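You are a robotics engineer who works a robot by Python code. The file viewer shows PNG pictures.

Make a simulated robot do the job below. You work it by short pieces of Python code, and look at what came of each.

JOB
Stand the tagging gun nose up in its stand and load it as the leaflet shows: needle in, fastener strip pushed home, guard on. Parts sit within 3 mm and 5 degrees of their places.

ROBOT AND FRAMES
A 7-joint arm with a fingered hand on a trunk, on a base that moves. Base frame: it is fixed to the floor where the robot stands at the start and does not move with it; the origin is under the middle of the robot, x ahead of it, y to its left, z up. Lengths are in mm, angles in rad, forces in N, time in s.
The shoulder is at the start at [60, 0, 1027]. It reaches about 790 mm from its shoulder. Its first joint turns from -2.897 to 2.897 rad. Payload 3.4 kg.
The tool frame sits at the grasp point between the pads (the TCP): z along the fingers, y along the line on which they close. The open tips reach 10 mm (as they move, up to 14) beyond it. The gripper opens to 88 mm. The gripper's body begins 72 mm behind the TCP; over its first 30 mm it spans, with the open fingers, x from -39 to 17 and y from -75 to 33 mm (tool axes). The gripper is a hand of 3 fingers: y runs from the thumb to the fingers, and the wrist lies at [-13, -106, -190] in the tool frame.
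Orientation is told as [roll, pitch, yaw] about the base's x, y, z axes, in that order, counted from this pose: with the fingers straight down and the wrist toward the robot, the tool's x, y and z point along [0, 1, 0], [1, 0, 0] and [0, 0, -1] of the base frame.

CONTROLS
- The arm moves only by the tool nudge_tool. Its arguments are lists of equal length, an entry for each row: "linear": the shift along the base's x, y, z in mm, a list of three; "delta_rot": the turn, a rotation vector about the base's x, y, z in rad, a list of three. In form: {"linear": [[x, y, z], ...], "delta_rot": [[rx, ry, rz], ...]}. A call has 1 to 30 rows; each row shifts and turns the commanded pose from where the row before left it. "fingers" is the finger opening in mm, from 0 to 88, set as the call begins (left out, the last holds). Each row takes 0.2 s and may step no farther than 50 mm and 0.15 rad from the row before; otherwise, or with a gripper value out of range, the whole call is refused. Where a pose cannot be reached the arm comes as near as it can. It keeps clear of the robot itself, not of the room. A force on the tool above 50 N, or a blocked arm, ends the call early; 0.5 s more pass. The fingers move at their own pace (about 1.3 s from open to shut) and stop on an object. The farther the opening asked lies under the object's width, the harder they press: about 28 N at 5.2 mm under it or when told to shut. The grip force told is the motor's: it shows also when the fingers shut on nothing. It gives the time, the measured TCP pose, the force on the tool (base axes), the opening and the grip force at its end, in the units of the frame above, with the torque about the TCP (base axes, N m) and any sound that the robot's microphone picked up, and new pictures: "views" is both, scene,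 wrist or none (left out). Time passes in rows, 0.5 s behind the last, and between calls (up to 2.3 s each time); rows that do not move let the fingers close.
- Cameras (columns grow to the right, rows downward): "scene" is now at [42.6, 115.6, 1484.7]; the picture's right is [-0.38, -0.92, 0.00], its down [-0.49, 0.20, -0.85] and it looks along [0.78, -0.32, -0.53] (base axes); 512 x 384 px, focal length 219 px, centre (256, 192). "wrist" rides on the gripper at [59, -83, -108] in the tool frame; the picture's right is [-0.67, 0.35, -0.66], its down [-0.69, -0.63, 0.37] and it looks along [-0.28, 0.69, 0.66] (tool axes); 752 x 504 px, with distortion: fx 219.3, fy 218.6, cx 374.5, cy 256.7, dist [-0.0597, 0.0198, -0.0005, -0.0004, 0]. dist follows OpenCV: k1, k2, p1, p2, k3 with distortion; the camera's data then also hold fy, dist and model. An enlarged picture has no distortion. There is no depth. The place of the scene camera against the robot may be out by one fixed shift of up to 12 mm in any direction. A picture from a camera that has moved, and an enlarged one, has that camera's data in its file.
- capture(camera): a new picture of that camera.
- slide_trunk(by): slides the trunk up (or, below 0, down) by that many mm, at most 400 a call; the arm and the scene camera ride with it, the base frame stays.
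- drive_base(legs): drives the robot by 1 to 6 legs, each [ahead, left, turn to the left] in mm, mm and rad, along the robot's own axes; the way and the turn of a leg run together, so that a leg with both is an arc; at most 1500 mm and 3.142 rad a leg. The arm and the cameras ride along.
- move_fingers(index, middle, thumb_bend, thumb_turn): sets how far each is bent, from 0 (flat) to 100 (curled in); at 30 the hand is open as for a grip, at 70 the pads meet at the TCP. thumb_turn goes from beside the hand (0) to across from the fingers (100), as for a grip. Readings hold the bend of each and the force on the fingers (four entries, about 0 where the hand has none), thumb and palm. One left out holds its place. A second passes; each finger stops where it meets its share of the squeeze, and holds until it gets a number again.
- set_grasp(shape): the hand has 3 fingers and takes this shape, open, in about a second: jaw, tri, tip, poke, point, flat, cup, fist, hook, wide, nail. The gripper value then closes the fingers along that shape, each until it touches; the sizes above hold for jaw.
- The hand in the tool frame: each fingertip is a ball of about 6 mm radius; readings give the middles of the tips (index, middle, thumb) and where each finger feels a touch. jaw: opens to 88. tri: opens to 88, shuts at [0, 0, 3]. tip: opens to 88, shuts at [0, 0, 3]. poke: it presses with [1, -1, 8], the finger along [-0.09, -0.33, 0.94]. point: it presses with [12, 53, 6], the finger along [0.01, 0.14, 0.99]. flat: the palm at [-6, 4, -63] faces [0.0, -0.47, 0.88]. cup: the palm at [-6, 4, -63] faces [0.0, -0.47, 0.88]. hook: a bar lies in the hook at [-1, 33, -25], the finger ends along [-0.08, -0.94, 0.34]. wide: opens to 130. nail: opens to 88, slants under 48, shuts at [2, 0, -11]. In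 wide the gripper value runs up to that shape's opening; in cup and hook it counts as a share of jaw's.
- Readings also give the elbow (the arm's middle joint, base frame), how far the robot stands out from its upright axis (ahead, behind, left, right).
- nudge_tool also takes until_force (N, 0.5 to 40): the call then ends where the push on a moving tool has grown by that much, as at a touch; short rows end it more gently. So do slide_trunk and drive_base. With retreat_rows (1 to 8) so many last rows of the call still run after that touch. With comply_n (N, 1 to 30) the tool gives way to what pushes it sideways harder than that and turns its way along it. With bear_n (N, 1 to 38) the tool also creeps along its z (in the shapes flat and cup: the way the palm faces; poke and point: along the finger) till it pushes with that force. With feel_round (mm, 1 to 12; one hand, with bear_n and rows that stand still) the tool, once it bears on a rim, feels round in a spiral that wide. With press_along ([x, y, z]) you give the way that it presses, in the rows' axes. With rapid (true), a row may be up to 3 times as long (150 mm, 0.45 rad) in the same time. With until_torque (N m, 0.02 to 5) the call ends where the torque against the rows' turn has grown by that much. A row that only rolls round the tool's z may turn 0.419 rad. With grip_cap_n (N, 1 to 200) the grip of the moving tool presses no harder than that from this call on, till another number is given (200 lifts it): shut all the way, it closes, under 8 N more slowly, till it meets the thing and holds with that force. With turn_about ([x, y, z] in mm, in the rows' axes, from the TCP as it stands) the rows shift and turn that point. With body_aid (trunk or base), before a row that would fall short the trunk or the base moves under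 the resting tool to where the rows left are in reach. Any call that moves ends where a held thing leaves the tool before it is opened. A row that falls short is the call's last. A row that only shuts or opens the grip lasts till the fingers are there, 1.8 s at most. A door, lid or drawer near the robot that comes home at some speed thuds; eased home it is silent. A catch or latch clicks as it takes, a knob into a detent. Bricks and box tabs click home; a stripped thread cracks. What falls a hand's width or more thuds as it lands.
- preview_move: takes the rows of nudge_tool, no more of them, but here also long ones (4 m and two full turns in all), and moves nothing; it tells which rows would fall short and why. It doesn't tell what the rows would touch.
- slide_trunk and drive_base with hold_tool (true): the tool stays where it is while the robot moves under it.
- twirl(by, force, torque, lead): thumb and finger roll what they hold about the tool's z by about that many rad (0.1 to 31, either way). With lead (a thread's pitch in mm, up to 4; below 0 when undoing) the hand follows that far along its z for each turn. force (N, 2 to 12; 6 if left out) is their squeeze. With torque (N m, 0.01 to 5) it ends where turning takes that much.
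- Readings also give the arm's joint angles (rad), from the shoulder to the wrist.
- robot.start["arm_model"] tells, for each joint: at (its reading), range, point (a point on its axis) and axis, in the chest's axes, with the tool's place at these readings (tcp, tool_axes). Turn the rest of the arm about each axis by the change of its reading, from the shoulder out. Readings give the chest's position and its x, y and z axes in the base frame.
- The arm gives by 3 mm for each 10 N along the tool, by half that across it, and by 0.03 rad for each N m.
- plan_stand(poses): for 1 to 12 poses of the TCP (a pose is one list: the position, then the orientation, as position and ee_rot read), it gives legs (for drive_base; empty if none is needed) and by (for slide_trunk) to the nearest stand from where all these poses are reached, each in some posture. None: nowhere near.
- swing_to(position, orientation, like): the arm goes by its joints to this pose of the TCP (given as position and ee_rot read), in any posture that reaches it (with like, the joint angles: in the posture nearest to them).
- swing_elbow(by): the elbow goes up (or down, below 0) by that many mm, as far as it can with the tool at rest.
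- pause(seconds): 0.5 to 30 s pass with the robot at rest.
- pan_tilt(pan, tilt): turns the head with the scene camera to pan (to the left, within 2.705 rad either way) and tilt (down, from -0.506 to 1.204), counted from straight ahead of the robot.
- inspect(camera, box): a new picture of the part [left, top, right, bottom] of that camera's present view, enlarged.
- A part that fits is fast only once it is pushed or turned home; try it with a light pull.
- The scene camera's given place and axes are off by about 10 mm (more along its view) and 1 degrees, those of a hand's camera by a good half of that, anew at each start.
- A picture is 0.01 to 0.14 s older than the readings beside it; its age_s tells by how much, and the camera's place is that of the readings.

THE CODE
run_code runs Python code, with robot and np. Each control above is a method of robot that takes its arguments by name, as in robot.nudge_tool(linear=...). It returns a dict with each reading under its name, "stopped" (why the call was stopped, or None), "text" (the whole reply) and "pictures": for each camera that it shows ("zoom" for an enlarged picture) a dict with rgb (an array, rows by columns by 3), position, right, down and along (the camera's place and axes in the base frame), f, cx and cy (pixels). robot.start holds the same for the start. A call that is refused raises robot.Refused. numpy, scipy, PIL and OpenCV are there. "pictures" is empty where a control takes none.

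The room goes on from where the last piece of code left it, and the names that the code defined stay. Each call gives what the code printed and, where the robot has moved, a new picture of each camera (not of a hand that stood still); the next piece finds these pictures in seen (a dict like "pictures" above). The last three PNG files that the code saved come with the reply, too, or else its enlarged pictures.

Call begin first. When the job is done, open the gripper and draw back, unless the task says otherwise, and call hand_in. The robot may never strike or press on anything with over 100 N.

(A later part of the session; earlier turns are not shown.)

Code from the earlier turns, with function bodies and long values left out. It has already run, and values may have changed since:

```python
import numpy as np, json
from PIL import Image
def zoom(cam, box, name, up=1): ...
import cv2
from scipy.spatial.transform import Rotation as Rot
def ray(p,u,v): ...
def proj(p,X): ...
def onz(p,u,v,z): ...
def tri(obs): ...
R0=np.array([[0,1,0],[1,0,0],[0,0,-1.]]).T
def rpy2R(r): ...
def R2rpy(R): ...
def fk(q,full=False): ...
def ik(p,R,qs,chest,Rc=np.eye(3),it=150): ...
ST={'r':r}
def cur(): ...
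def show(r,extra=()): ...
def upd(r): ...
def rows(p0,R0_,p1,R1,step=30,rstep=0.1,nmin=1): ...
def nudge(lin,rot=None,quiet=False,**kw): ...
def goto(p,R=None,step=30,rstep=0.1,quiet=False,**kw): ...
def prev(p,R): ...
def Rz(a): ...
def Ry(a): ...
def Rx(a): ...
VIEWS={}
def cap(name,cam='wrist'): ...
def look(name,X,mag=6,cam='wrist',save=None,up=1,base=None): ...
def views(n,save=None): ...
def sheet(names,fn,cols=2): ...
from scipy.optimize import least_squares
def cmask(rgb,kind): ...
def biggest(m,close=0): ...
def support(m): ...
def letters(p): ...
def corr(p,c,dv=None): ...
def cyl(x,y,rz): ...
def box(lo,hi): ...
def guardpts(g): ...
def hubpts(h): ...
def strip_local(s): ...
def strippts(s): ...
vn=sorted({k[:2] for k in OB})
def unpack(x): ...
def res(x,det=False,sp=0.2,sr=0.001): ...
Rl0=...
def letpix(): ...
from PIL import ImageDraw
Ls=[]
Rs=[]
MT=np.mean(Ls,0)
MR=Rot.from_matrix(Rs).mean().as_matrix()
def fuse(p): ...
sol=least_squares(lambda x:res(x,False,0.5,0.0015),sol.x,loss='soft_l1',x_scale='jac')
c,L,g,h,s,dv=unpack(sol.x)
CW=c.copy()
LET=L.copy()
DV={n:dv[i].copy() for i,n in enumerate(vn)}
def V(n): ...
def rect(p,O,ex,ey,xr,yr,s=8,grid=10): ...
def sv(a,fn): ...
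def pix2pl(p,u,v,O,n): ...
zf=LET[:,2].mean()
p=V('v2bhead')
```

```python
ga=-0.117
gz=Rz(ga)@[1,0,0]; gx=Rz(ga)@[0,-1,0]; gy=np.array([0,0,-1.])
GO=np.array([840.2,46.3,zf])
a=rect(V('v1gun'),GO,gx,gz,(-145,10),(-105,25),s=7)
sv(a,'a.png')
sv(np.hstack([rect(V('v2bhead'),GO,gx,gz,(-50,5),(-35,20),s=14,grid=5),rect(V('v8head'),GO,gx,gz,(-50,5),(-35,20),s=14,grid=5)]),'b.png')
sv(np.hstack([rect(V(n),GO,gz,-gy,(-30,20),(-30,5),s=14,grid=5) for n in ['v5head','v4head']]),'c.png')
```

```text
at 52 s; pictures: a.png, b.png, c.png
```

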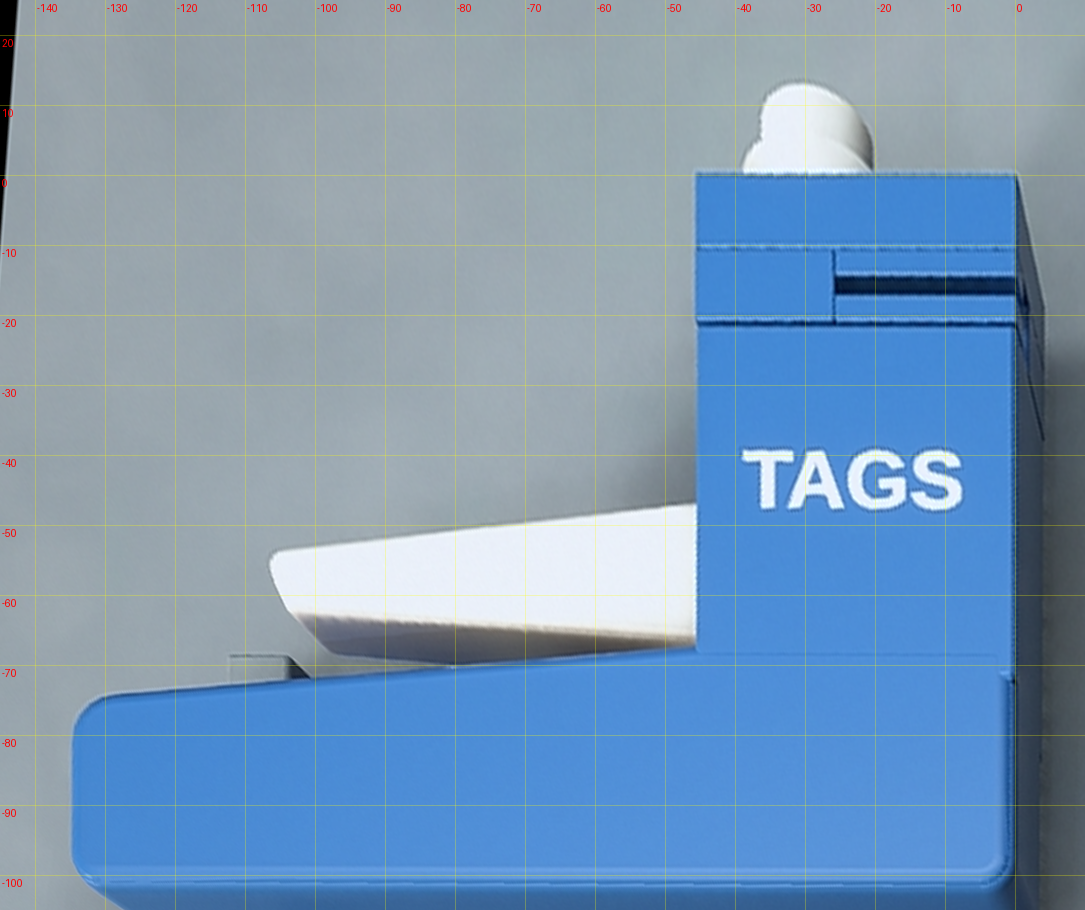

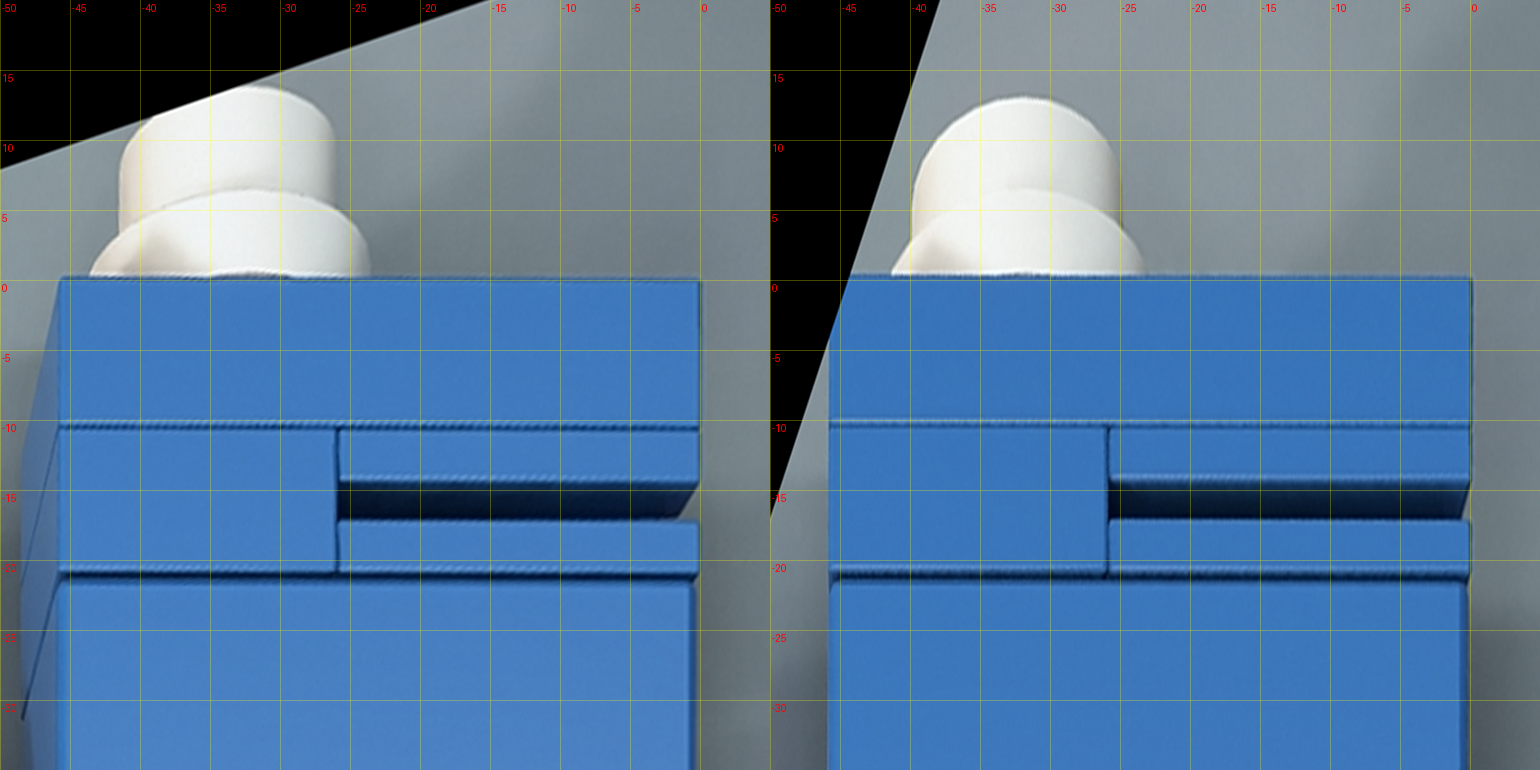

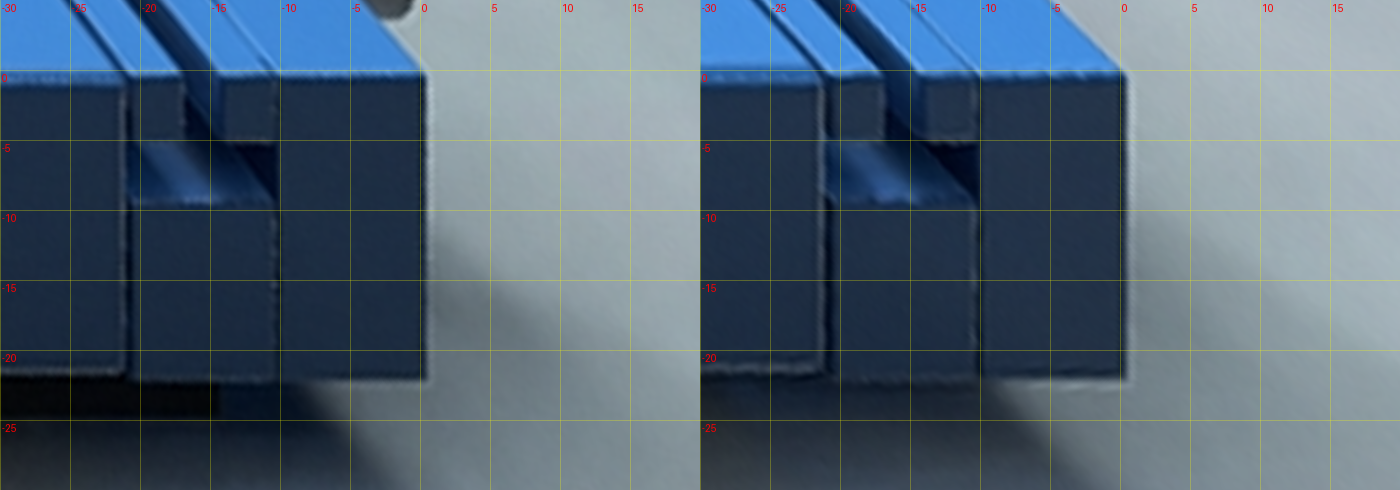

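```python
STAND=np.array([660,-360,830.])
for n,pp,RR in [('s1',[610,-400,935],Ry(0.2)@R0),('s2',[610,-420,935],Rz(-0.8)@R0),('s3',[640,-440,935],Rz(-1.4)@R0)]:
    prev(pp,RR)
    r=goto(pp,RR,step=25,rstep=0.08); nudge([[0,0,0]]*2,quiet=True)
    p=cap(n); look(n+'st',STAND,2.2,base=p)
sheet(['s1st','s2st','s3st','s3'],'a.png')
```

```text
every row is in reach
fingertips at the last pose, as now bent (base frame): [[654.0, -391.0, 923.0], [654.0, -405.0, 922.0], [557.0, -396.0, 943.0]]
t 55.2 stopped: None position=[605.7, -394.7, 933.5] ee_rot=[0.0, 0.197, 0.004] ft_force=[0.1, -0.5, -0.6] moment=[0.02, -0.01, -0.01] gripper_width=87.5 grip_force=0.1 joint angles=[1.004, 0.752, 0.136, 1.103, 0.304, 1.031, -1.044] elbow=[346.2, -167.8, 1192.3]
every row is in reach
fingertips at the last pose, as now bent (base frame): [[648.0, -454.0, 934.0], [639.0, -465.0, 933.0], [576.0, -387.0, 935.0]]
t 58.9 stopped: None position=[610.2, -421.3, 936.5] ee_rot=[0.006, 0.001, -0.797] ft_force=[0.4, -0.1, 0.4] moment=[-0.02, 0.01, -0.02] gripper_width=87.5 grip_force=0.0 joint angles=[0.759, 0.565, -0.161, 1.456, 0.283, 0.496, -0.272] elbow=[349.6, -120.1, 1229.2]
every row is in reach
fingertips at the last pose, as now bent (base frame): [[653.0, -489.0, 932.0], [640.0, -492.0, 931.0], [632.0, -392.0, 933.0]]
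t 62.1 stopped: None position=[640.5, -441.7, 933.0] ee_rot=[-0.004, 0.005, -1.409] ft_force=[0.1, -1.3, 0.1] moment=[0.07, 0.0, 0.0] gripper_width=87.5 grip_force=0.0 joint angles=[0.36, 0.855, -0.656, 1.136, 0.11, 0.745, 0.648] elbow=[424.5, -96.1, 1180.3]
at 63 s; pictures: scene, wrist, a.png
```

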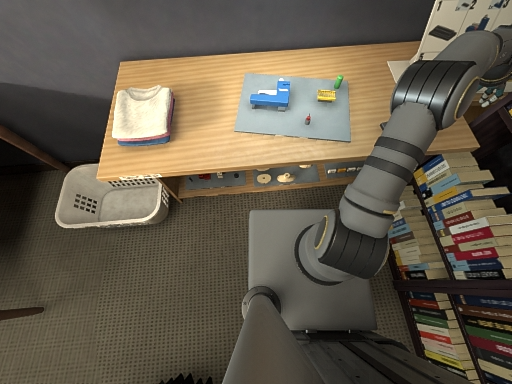

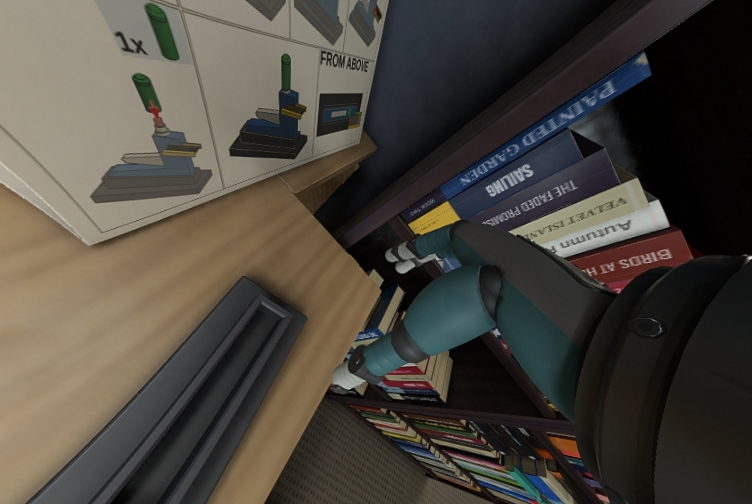

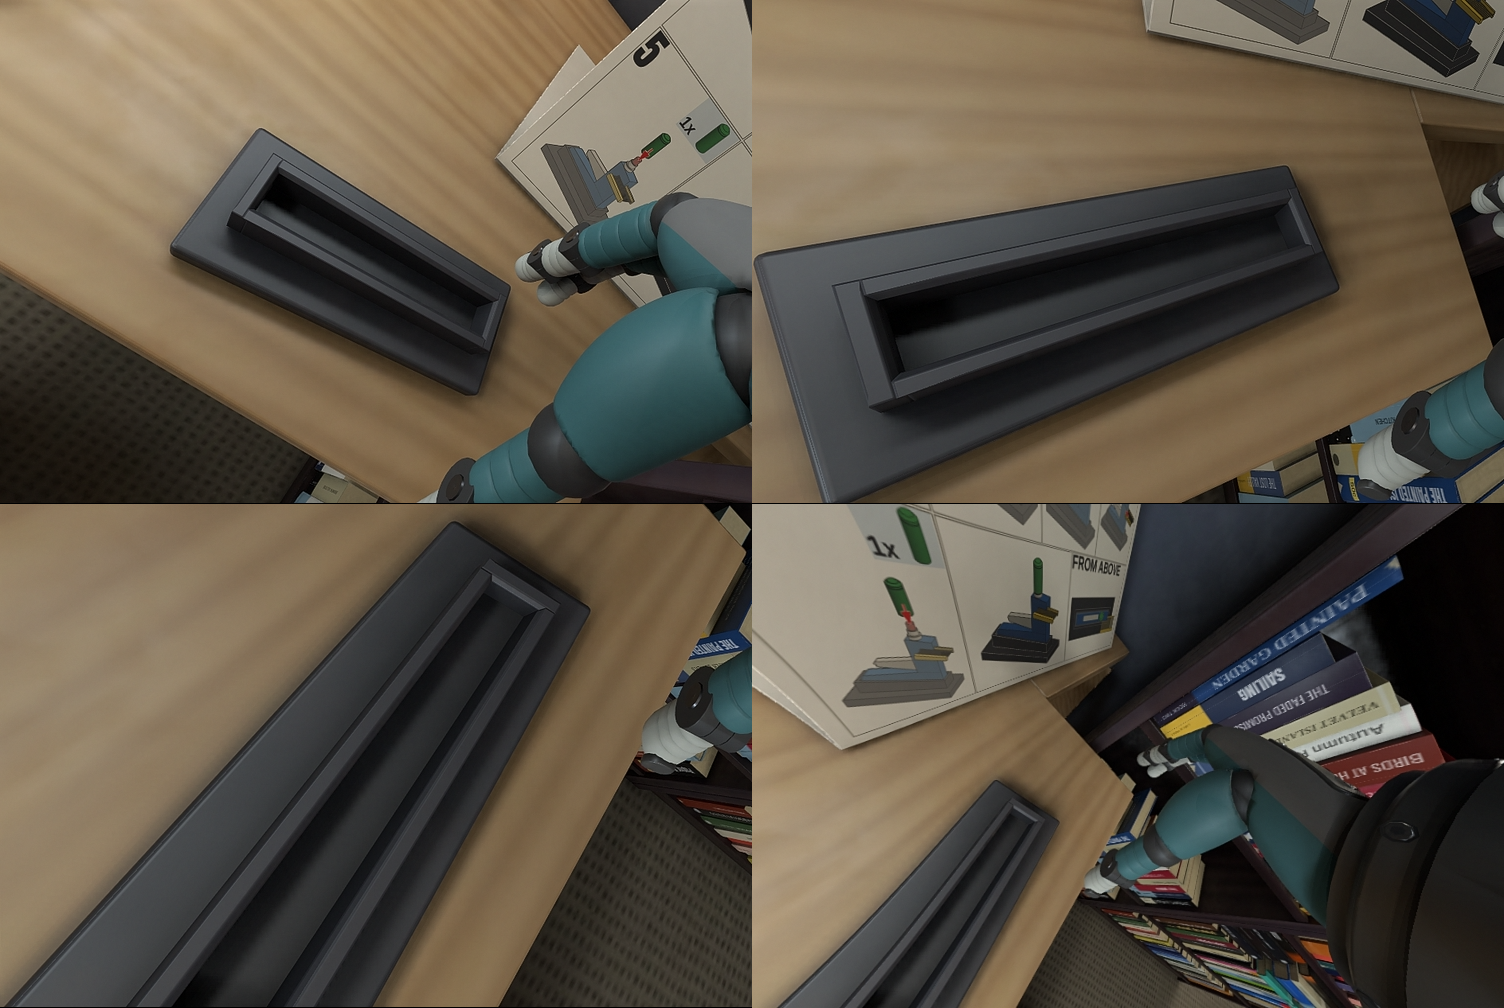

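```python
look('leafA',(335,105),6,save='a.png',up=1.5); look('leafB',(275,108),4,save='b.png',up=1.5)
A,B,C=V('s1st'),V('s2st'),V('s3st')
pts={'BL':[(A,281,160),(B,108,280)],'FL':[(A,243,217),(B,136,395)],'BR':[(A,499,300),(B,539,198),(C,490,65)],'FR':[(A,484,341),(B,551,247),(C,551,108)]}
PK={}
for k,o in pts.items():
    PK[k],e=tri(o); print(k,PK[k],e)
print('leaf corner',tri([(A,497,161),(B,396,35),(V('s3'),90,245)]))
print('desk corner',tri([(B,738,358),(V('s3'),381,292)]) )
zt=np.mean([v[2] for v in PK.values()]); SO=np.mean(list(PK.values()),0)
d=PK['BR']+PK['FR']-PK['BL']-PK['FL']; sa=np.arctan2(d[0],-d[1]); print(SO,sa)
sx=Rz(sa)@[0,-1,0]; sy=Rz(sa)@[1,0,0]
def gam(a,g=0.6): return (255*(a/255.)**g).astype(np.uint8)
sv(np.vstack([gam(rect(v,SO,sx,sy,(-90,90),(-25,25),s=8,grid=5)) for v in (A,B,C)]),'c.png')
```

```text
BL [ 659.635 -284.02   827.457] [0.63, 0.63]
FL [ 624.715 -292.668  826.732] [0.27, 0.27]
BR [ 691.92  -424.778  828.926] [0.75, 0.78, 0.4]
FR [ 661.802 -427.661  833.759] [0.57, 2.62, 2.06]
leaf corner (array([ 802.349, -371.607,  797.465]), [0.86, 0.91, 0.55])
desk corner (array([ 582.757, -578.03 ,  795.966]), [1.0, 1.0])
[ 659.518 -357.282  829.219] 0.2464633347761626
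at 63 s; pictures: a.png, b.png, c.png
```

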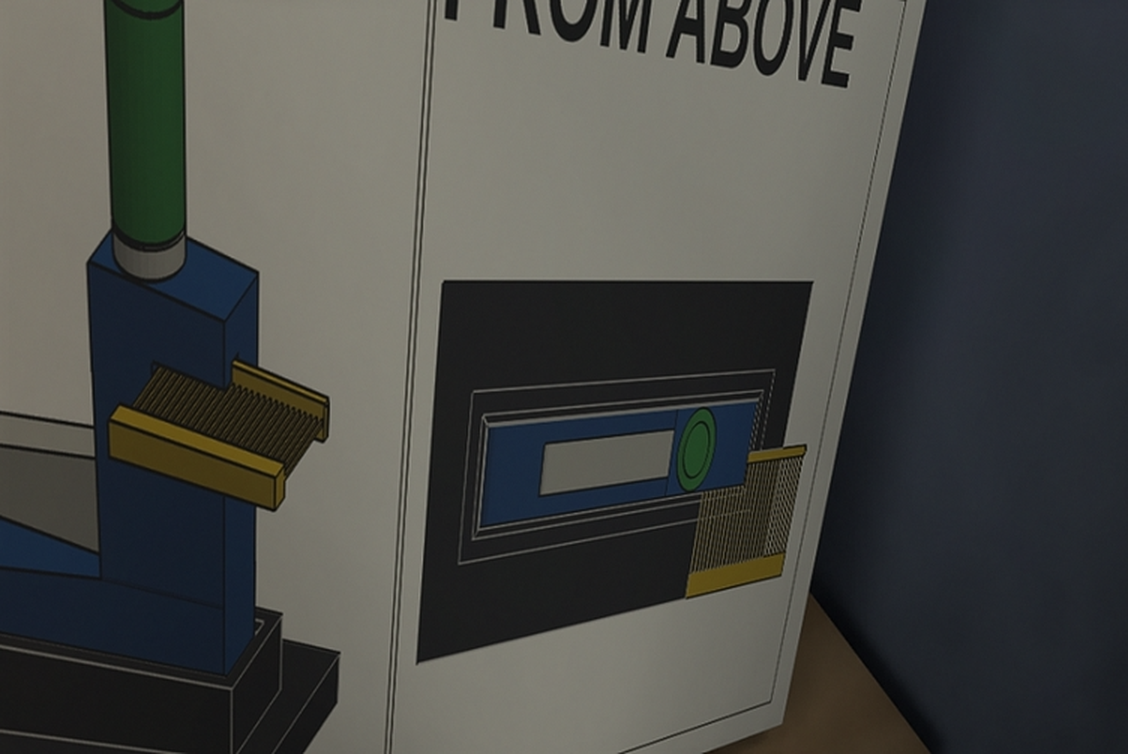

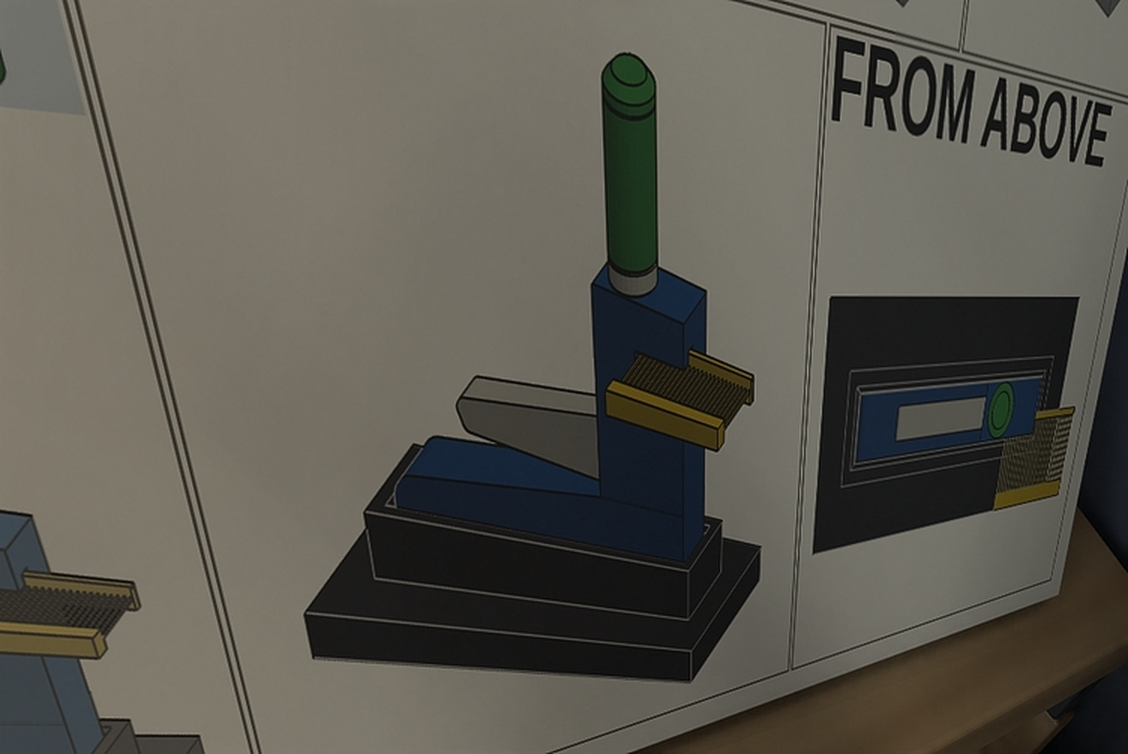

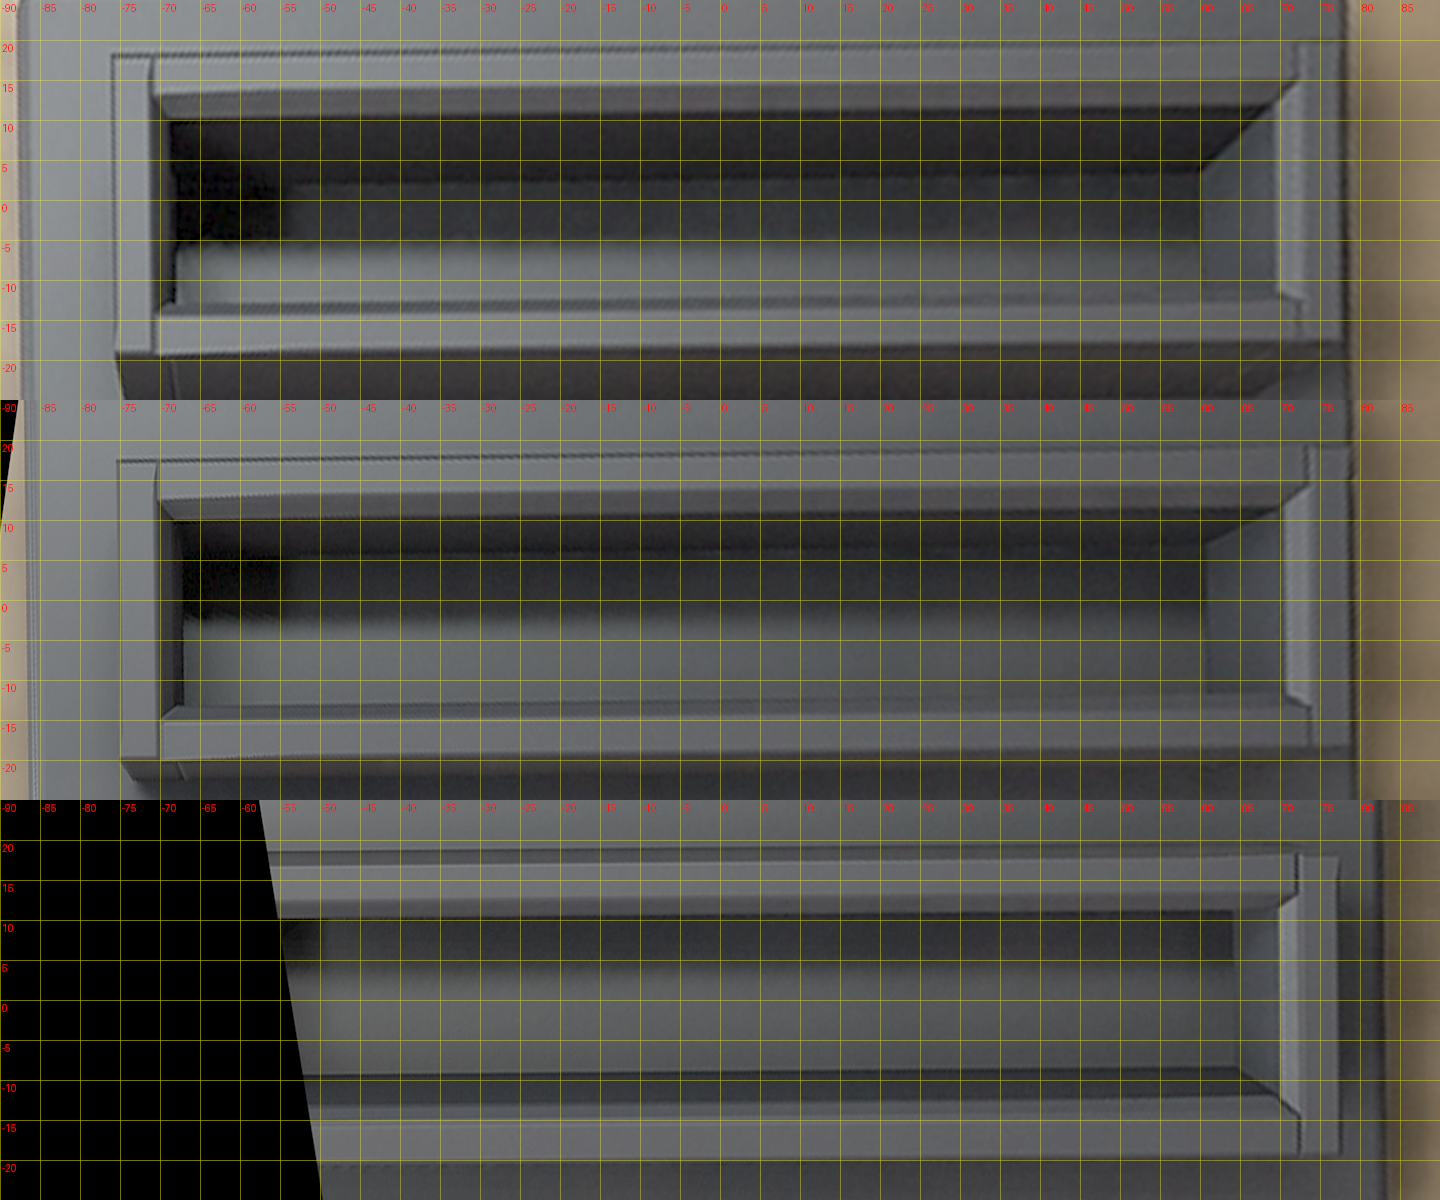

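```python
SO=SO+sx*1.0+sy*(-0.5); sa=sa+0.0095; sx=Rz(sa)@[0,-1,0]; sy=Rz(sa)@[1,0,0]; print(SO,sa)
Rg=np.c_[gz,gx,[0,0,-1.]]; print(np.linalg.det(Rg))
Pg=GO+gx*-23+gz*-30+np.array([0,0,-8.]); print(Pg,R2rpy(Rg))
Rs_=np.c_[[0,0,1.],sx,sy]; print(np.linalg.det(Rs_))
Ps=SO+sx*(67.5-23)+sy*(-3); Ps[2]=881; print(Ps)
qn=np.array(ST['r']['joint angles'])
for ch in ([225,60,1026],[225,0,1026]):
    q,e,pts=ik(Pg,Rg,[-0.5,0.7,-0.4,1.3,-0.4,1.1,1.6],np.array(ch,float)); print('grasp',q,e,pts[3],pts[5])
    q,e,pts=ik(Ps,Rs_,[0.8,0.7,0,1.5,0,0,0],np.array(ch,float)); print('place',q,e,pts[3],pts[5])
r=goto([600,-250,1010],Rz(-1.4)@R0)
r=upd(robot.drive_base(legs=[[0,60,0],[55,0,0]])); show(r,['chest position','stands out','robot x, y, heading'])
```

```text
[ 659.277 -358.373  829.219] 0.2559633347761626
1.0000000000000002
[813.09   72.645 831.298] [ 0.     0.    -1.688]
1.0000000000000002
[ 667.641 -402.183  881.   ]
grasp [-0.424  1.104 -0.418  0.943 -0.247  1.349  1.956] 5.996013243454566e-06 [ 516.41   148.352 1115.423] [ 812.7    179.275 1021.12 ]
place [ 2.051  2.029  1.53   1.479  0.006  0.173 -0.474] 0.0112341757421833 [ 208.725 -162.762  909.783] [ 456.648 -348.885  870.663]
grasp [-0.481  1.199 -0.391  0.75  -0.227  1.493  2.019] 7.108488961664803e-05 [ 517.281  105.395 1091.275] [ 812.679  179.263 1021.124]
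place [ 2.202  2.029  1.452  1.763 -0.534  0.016 -0.026] 0.10362910167080713 [ 176.726 -207.58   907.431] [ 449.653 -358.136  885.515]
t 64.7 stopped: None position=[597.6, -250.1, 1010.6] ee_rot=[0.002, -0.004, -1.401] ft_force=[-1.2, -0.4, 0.7] moment=[0.02, 0.01, -0.02] gripper_width=87.5 grip_force=0.0 joint angles=[-0.546, 0.227, -1.068, 1.824, -0.417, 0.841, 1.154] elbow=[311.9, 15.1, 1276.3]
t 66.3 stopped: None position=[651.3, -191.8, 1010.8] ee_rot=[0.0, -0.002, -1.401] ft_force=[0.1, 0.3, 0.7] moment=[-0.03, -0.02, 0.01] gripper_width=87.5 grip_force=0.1 chest position=[224.5, 58.4, 1027.9] stands out=[484.0, 272.0, 275.0, 316.0] robot x, y, heading=[226.0, 55.5, 0.001]
at 66 s; pictures: scene, wrist
```

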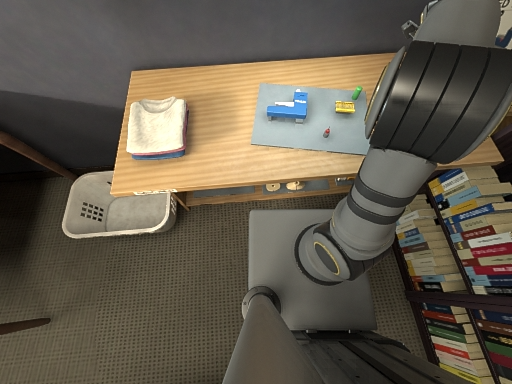

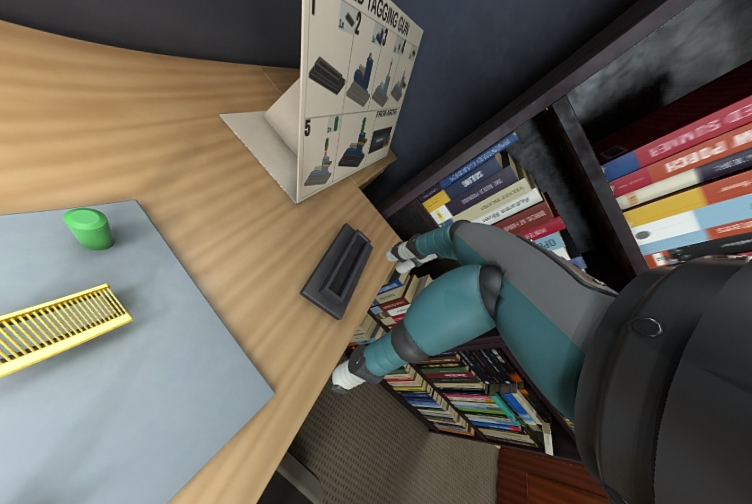

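```python
ch=np.array([224.5,58.4,1027.])
rng=np.random.default_rng(0)
def iks(P,R,ch,n=60):
    out=[]
    for i in range(n):
        qs=np.array([rng.uniform(-1,1.5),rng.uniform(0,1.5),rng.uniform(-1.2,1.2),1.4,rng.uniform(-2,2),rng.uniform(-1.5,1.5),rng.uniform(-2.5,2.5)])
        q,e,pts=ik(P,R,qs,ch,it=80)
        if e<1e-3: out.append((q,pts))
    out.sort(key=lambda a:-a[1][3][2])
    return out
for q,pts in iks(Ps,Rs_,ch)[::4]: print(q,pts[3])
print(R2rpy(Rs_))
prev(Ps+[-30,20,100],Rs_)
prev(Pg+[0,0,70],Rg)
```

```text
[ 1.207  1.103  0.047  1.484  2.253  1.166 -1.178] [ 375.312 -173.013 1114.09 ]
[ 1.224  1.104  0.069  1.484  2.24   1.156 -1.187] [ 372.086 -174.309 1113.912]
[ 1.304  1.113  0.173  1.483 -0.962 -1.106  1.914] [ 356.834 -180.14  1111.976]
[ 0.987  1.122 -0.238  1.483 -0.717 -1.287  2.088] [ 416.114 -154.271 1109.994]
[ 0.887  1.151 -0.37   1.483 -0.631 -1.338  2.154] [ 434.301 -144.265 1104.117]
[ 0.729  1.227 -0.585  1.483 -0.476 -1.412  2.275] [ 462.803 -125.901 1088.057]
[ 0.692  1.251 -0.637  1.483 -0.435 -1.428  2.308] [ 469.383 -121.046 1082.759]
[ 1.685  1.278  0.69   1.484  1.854  0.806 -1.403] [ 277.975 -199.759 1077.16 ]
[ 0.591  1.335 -0.787  1.484  2.832  1.468 -0.731] [ 486.866 -106.344 1064.509]
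[ 1.864  1.472  0.974  1.483 -1.529 -0.585  1.683] [ 237.185 -200.094 1033.71 ]
[ 0.31   1.868 -1.371  1.484 -2.832  1.468 -0.218] [510.304 -49.339 944.382]
[ 0.31   1.868 -1.371  1.484 -2.832  1.468 -0.218] [510.304 -49.339 944.38 ]
[ 2.037  1.901  1.4    1.483 -2.395 -0.216  2.066] [ 205.838 -175.63   937.505]
[ 1.571  0.    -1.315]
every row is in reach
fingertips at the last pose, as now bent (base frame): [[654.0, -430.0, 985.0], [655.0, -431.0, 971.0], [627.0, -334.0, 980.0]]
every row is in reach
fingertips at the last pose, as now bent (base frame): [[813.0, 23.0, 899.0], [799.0, 24.0, 898.0], [820.0, 122.0, 900.0]]
at 66 s; pictures: scene, wrist
```

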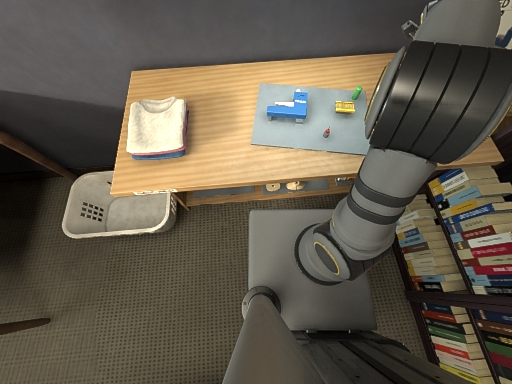

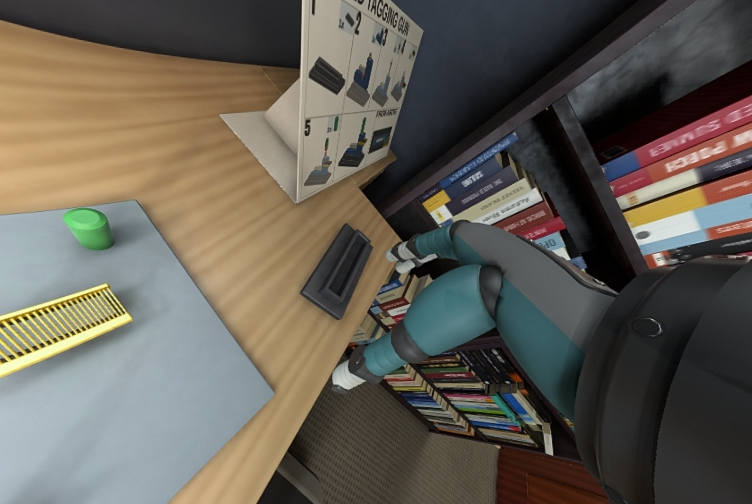

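```python
r=goto(Ps+[-30,20,100],Rs_,step=20,rstep=0.07)
r=upd(robot.pan_tilt(pan=-0.6,tilt=1.0))
```

```text
t 71.5 stopped: None position=[639.3, -383.6, 978.8] ee_rot=[1.565, -0.003, -1.313] ft_force=[0.0, 0.1, -0.1] moment=[-0.01, 0.01, 0.02] gripper_width=87.5 grip_force=0.0 joint angles=[0.862, 0.789, -0.429, 1.77, 2.368, 1.318, -0.927] elbow=[406.2, -107.2, 1188.0]
at 73 s; pictures: scene, wrist
```

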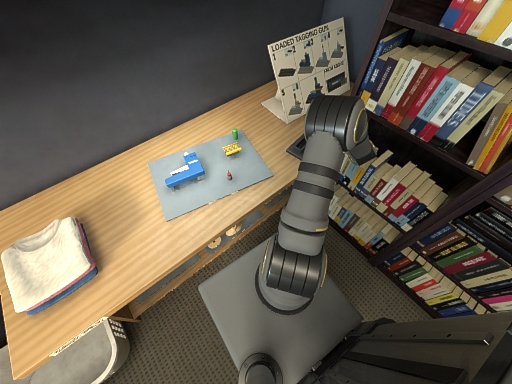

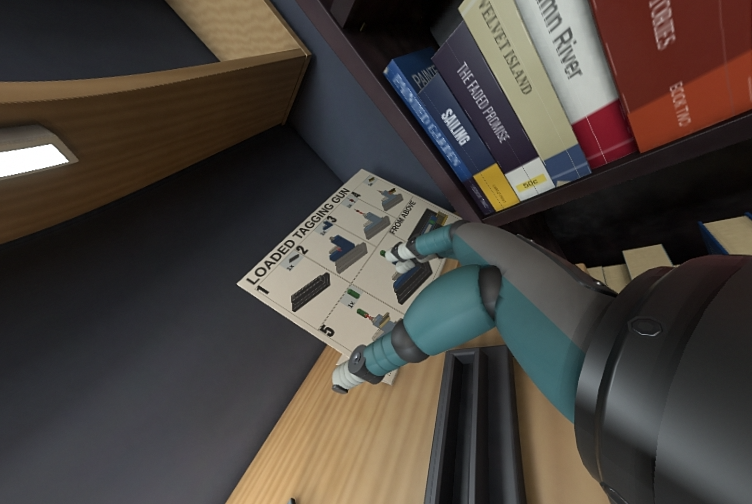

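```python
r=upd(robot.pan_tilt(pan=0,tilt=0.9))
r=goto([660,-150,1000],Rz(-1.5)@R0,step=20,rstep=0.07)
r=goto(Pg+[0,0,70],Rg,step=20,rstep=0.07,fingers=70)
def settle(p,R,tol=0.7,n=3,**kw):
    for i in range(n):
        p0,Rc=cur(); e=np.array(p)-p0; er=Rot.from_matrix(R@Rc.T).as_rotvec()
        if np.linalg.norm(e)<tol and np.linalg.norm(er)<0.005: break
        k=int(max(1,np.ceil(np.linalg.norm(e)/10),np.ceil(np.linalg.norm(er)/0.05)))
        nudge([e/k]*k+[[0,0,0]],[er/k]*k+[[0,0,0]],quiet=True,**kw)
    show(ST['r'])
settle(Pg+[0,0,70],Rg)
p=cap('g1'); z=look('g1head',GO+gx*-23+gz*-30,3,base=p,save='b.png')
sv(rect(V('g1head'),GO,gx,gz,(-70,15),(-75,20),s=9,grid=5),'a.png')
print(ST['r']['fingertips'],ST['r']['joint angles'])
```

```text
t 79.9 stopped: None position=[661.5, -149.4, 1001.1] ee_rot=[0.003, -0.005, -1.506] ft_force=[0.7, -0.1, -0.4] moment=[0.01, 0.0, -0.03] gripper_width=87.5 grip_force=0.0 joint angles=[-0.874, 1.019, -1.752, 1.836, 0.656, 1.016, 0.585] elbow=[449.5, 205.1, 1169.5]
t 83.9 stopped: None position=[810.8, 73.7, 902.9] ee_rot=[-0.003, 0.005, -1.681] ft_force=[-0.2, -0.1, -0.7] moment=[-0.03, 0.02, -0.04] gripper_width=71.1 grip_force=0.1 joint angles=[-0.733, 1.398, -1.511, 0.923, 0.759, 1.569, 1.47] elbow=[500.8, 205.6, 1069.9]
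t 85.5 stopped: None position=[814.7, 70.7, 901.1] ee_rot=[-0.001, -0.005, -1.688] ft_force=[0.2, -0.6, 0.0] moment=[0.01, 0.0, 0.02] gripper_width=71.1 grip_force=0.1
[[4.4, 41.4, 2.4], [-8.6, 41.6, 3.2], [-0.9, -43.1, 2.9]] [-0.707, 1.407, -1.51, 0.883, 0.756, 1.583, 1.489]
at 86 s; pictures: scene, wrist, b.png, a.png
```

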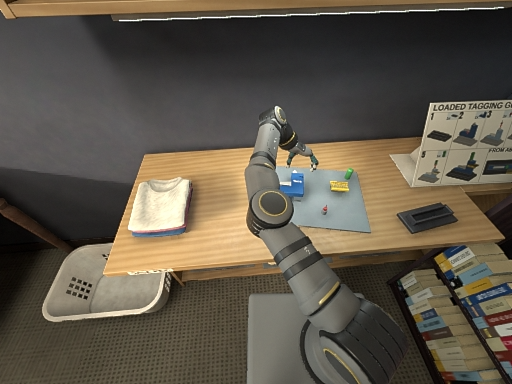

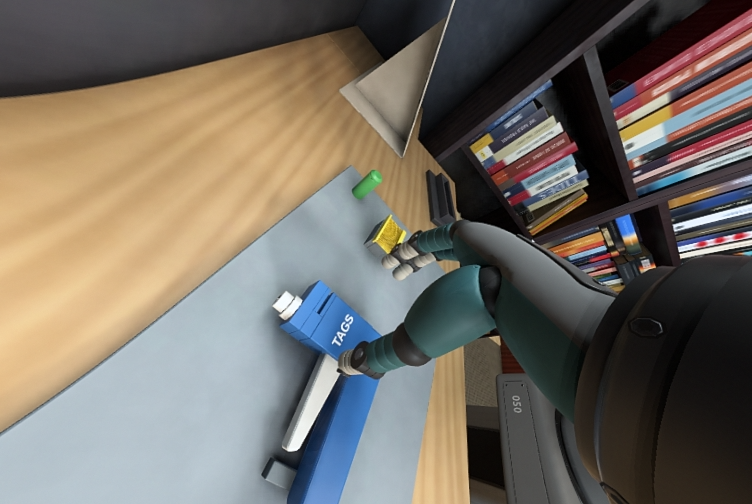

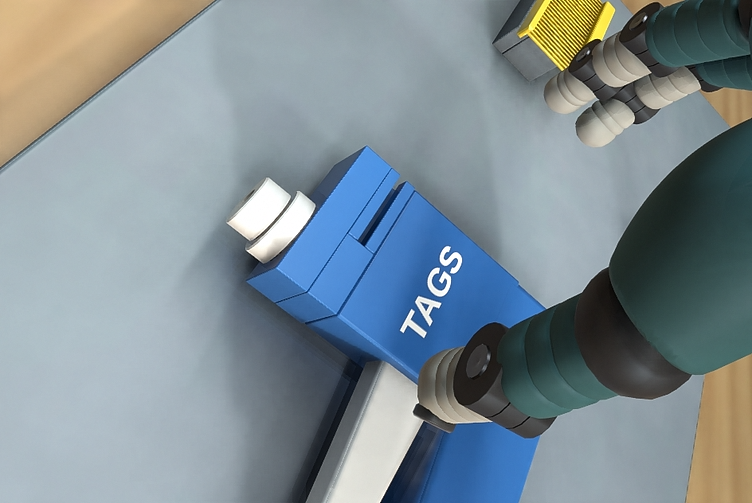

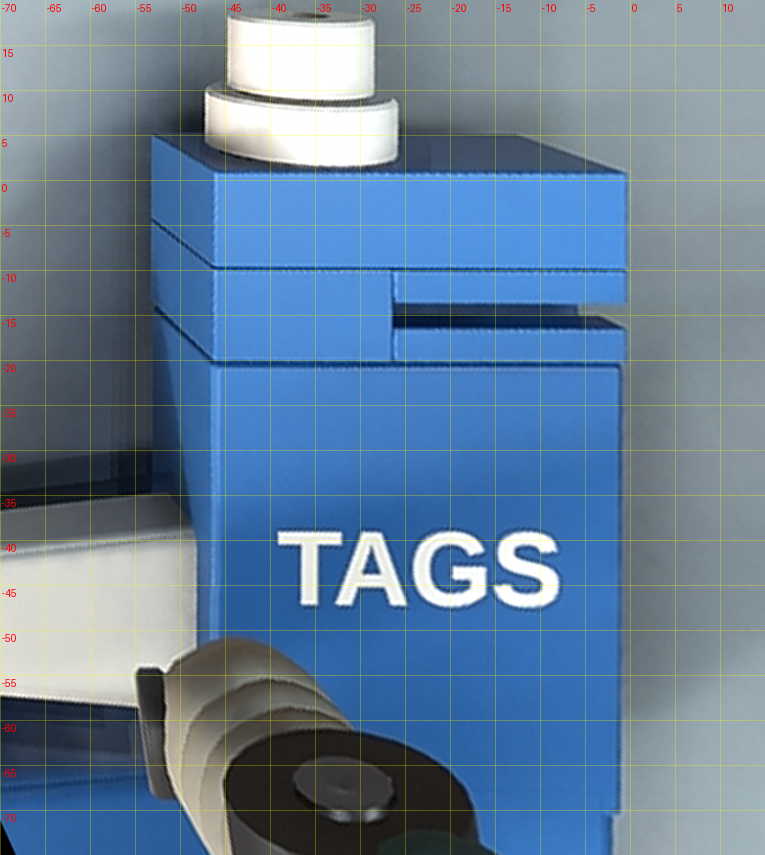

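```python
def incam(p):
    q=dict(p); Rn=MR@Rot.from_rotvec(CW[3:]).as_matrix(); q['position']=MT+MR@CW[:3]; q['right'],q['down'],q['along']=Rn.T; return q
def draw(p,polys,fn=None,up=1,col=(255,0,255),im=None):
    I=Image.fromarray(p['rgb']) if im is None else im
    if up!=1 and im is None: I=I.resize((int(I.width*up),int(I.height*up)),Image.LANCZOS)
    d=ImageDraw.Draw(I)
    for P in polys:
        uv=proj(p,P)*up
        if len(uv)==1: d.ellipse([*(uv[0]-2),*(uv[0]+2)],outline=col)
        else: d.line([tuple(x) for x in uv],fill=col,width=1)
    if fn: I.save(fn)
    return I
def ball(p,c,r_=6):
    c=np.array(c,float); d=c-p['position']; d/=np.linalg.norm(d); a=np.cross(d,[0.3,0.5,0.8]); a/=np.linalg.norm(a); b=np.cross(d,a)
    t=np.linspace(0,2*np.pi,40); return c+r_*(np.outer(np.cos(t),a)+np.outer(np.sin(t),b))
pt=incam(VIEWS['g1head']); draw(pt,[ball(pt,c) for c in ST['r']['fingertips']],'a.png',up=1.5)
def letoff():
    z=look('tmp',(343,330),6); c,a=letters(z); c=np.array(sorted(c,key=lambda uv:-uv[1]))
    q=V('tmp'); 
    X=np.mean([onz(q,*uv,zf) for uv in c],0)
    return cur()[0], cur()[0]-(X-LET.mean(0))
print(*letoff())
for d in [[1,0,0]]*4+[[-1,0,0]]*4+[[0,1,0]]*4+[[0,-1,0]]*2+[[0,0,0]]*2:
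    nudge([d,[0,0,0]],quiet=True); print(d,*letoff(),ST['r']['ee_rot'])
```

```text
[814.7  70.7 901.1] [814.245  70.388 901.1  ]
[1, 0, 0] [815.4  72.1 900.9] [815.388  72.162 900.9  ] [-0.001, -0.005, -1.688]
[1, 0, 0] [815.5  72.2 900.8] [815.52  72.27 900.8 ] [-0.001, -0.005, -1.688]
[1, 0, 0] [816.4  70.9 900.2] [815.741  70.712 900.2  ] [-0.001, -0.005, -1.688]
[1, 0, 0] [816.5  72.3 900.5] [817.381  72.2   900.5  ] [-0.001, -0.005, -1.688]
[-1, 0, 0] [816.5  72.  900.6] [816.987  72.476 900.6  ] [-0.001, -0.005, -1.688]
[-1, 0, 0] [816.3  71.2 899.9] [815.822  70.755 899.9  ] [-0.001, -0.005, -1.688]
[-1, 0, 0] [814.7  71.1 900.6] [814.186  71.775 900.6  ] [-0.001, -0.005, -1.688]
[-1, 0, 0] [814.9  71.9 900.5] [814.582  70.995 900.5  ] [-0.001, -0.005, -1.688]
[0, 1, 0] [813.1  70.5 900.4] [812.598  71.556 900.4  ] [-0.001, -0.005, -1.688]
[0, 1, 0] [814.6  73.6 900.9] [813.935  73.841 900.9  ] [-0.001, -0.005, -1.688]
[0, 1, 0] [814.   73.7 900.8] [813.46   74.676 900.8  ] [-0.001, -0.005, -1.688]
[0, 1, 0] [814.7  75.1 900.6] [814.273  74.858 900.6  ] [-0.001, -0.005, -1.688]
[0, -1, 0] [814.7  75.2 900.6] [814.287  74.971 900.6  ] [-0.001, -0.005, -1.688]
[0, -1, 0] [814.4  73.3 901.6] [814.461  74.123 901.6  ] [-0.001, -0.005, -1.688]
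[0, 0, 0] [814.3  73.2 901.6] [814.412  74.06  901.6  ] [-0.001, -0.005, -1.688]
[0, 0, 0] [814.3  73.2 901.6] [814.425  74.075 901.6  ] [-0.001, -0.005, -1.688]
at 94 s; pictures: scene, wrist, a.png
```

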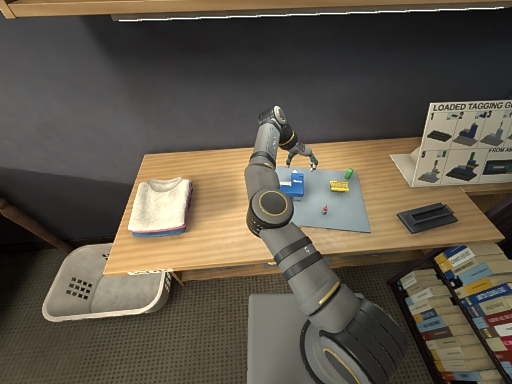

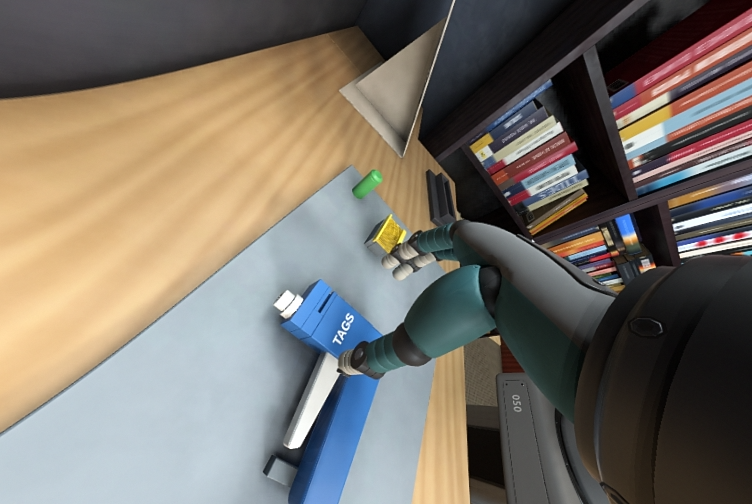

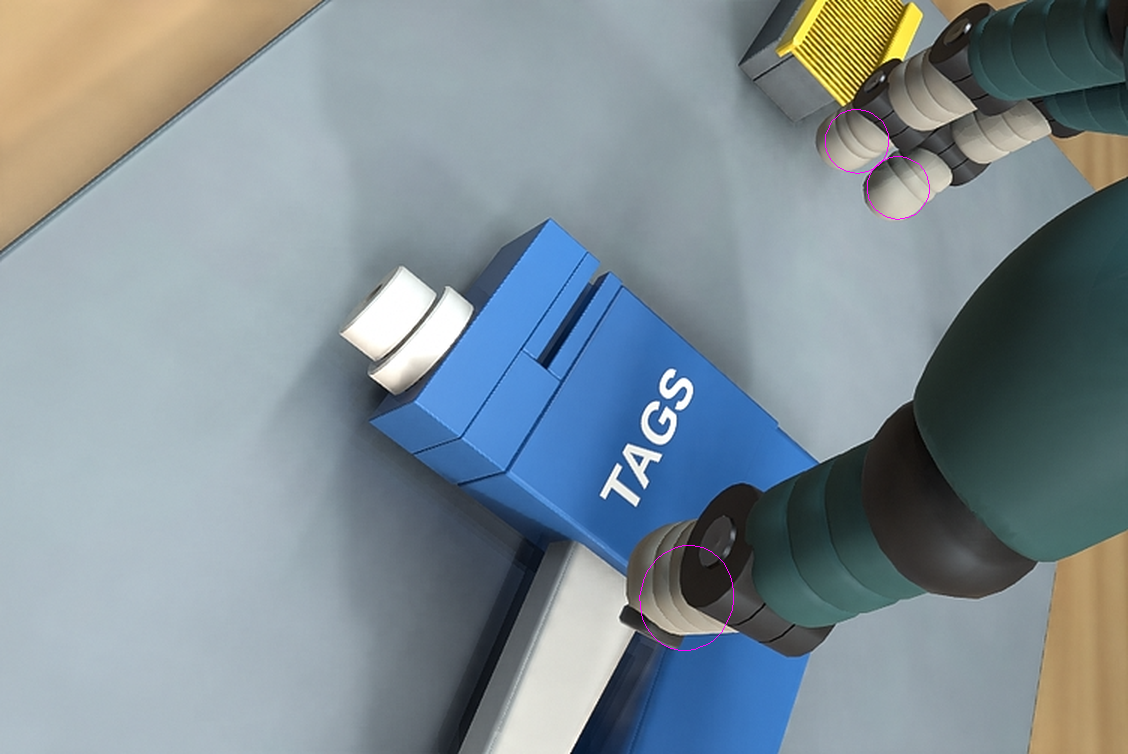

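```python
Pg=GO+gx*-23.5+gz*-27.5+np.array([0,0,-8.]); print(Pg)
r=goto(Pg+[0,0,25],Rg,step=10,until_force=8)
settle(Pg+[0,0,25],Rg,n=1)
r=goto(Pg,Rg,step=5,until_force=6)
p=cap('g2'); z=look('g2head',Pg,2.5,base=p,save='a.png',up=1.5)
z=look('g2s',Pg,6,cam='scene',save='b.png',up=2)
```

```text
[815.631  72.85  831.298]
t 96.5 stopped: None position=[815.6, 74.1, 855.3] ee_rot=[-0.005, 0.002, -1.69] ft_force=[0.4, -0.1, 0.2] moment=[-0.02, 0.01, 0.04] gripper_width=71.1 grip_force=0.0 joint angles=[-0.714, 1.468, -1.45, 0.908, 0.773, 1.508, 1.536] elbow=[502.8, 202.4, 1049.5]
t 97.0 stopped: None position=[814.2, 72.8, 855.3] ee_rot=[0.006, 0.004, -1.689] ft_force=[-0.7, 0.3, -0.1] moment=[-0.02, 0.03, 0.01] gripper_width=71.1 grip_force=0.1
t 98.5 stopped: None position=[816.5, 69.5, 831.1] ee_rot=[0.008, 0.002, -1.689] ft_force=[0.0, 0.9, 0.3] moment=[0.03, 0.03, 0.0] gripper_width=71.1 grip_force=0.1 joint angles=[-0.712, 1.492, -1.433, 0.918, 0.78, 1.471, 1.55] elbow=[507.6, 204.8, 1037.8]
at 99 s; pictures: scene, wrist, a.png, b.png
```

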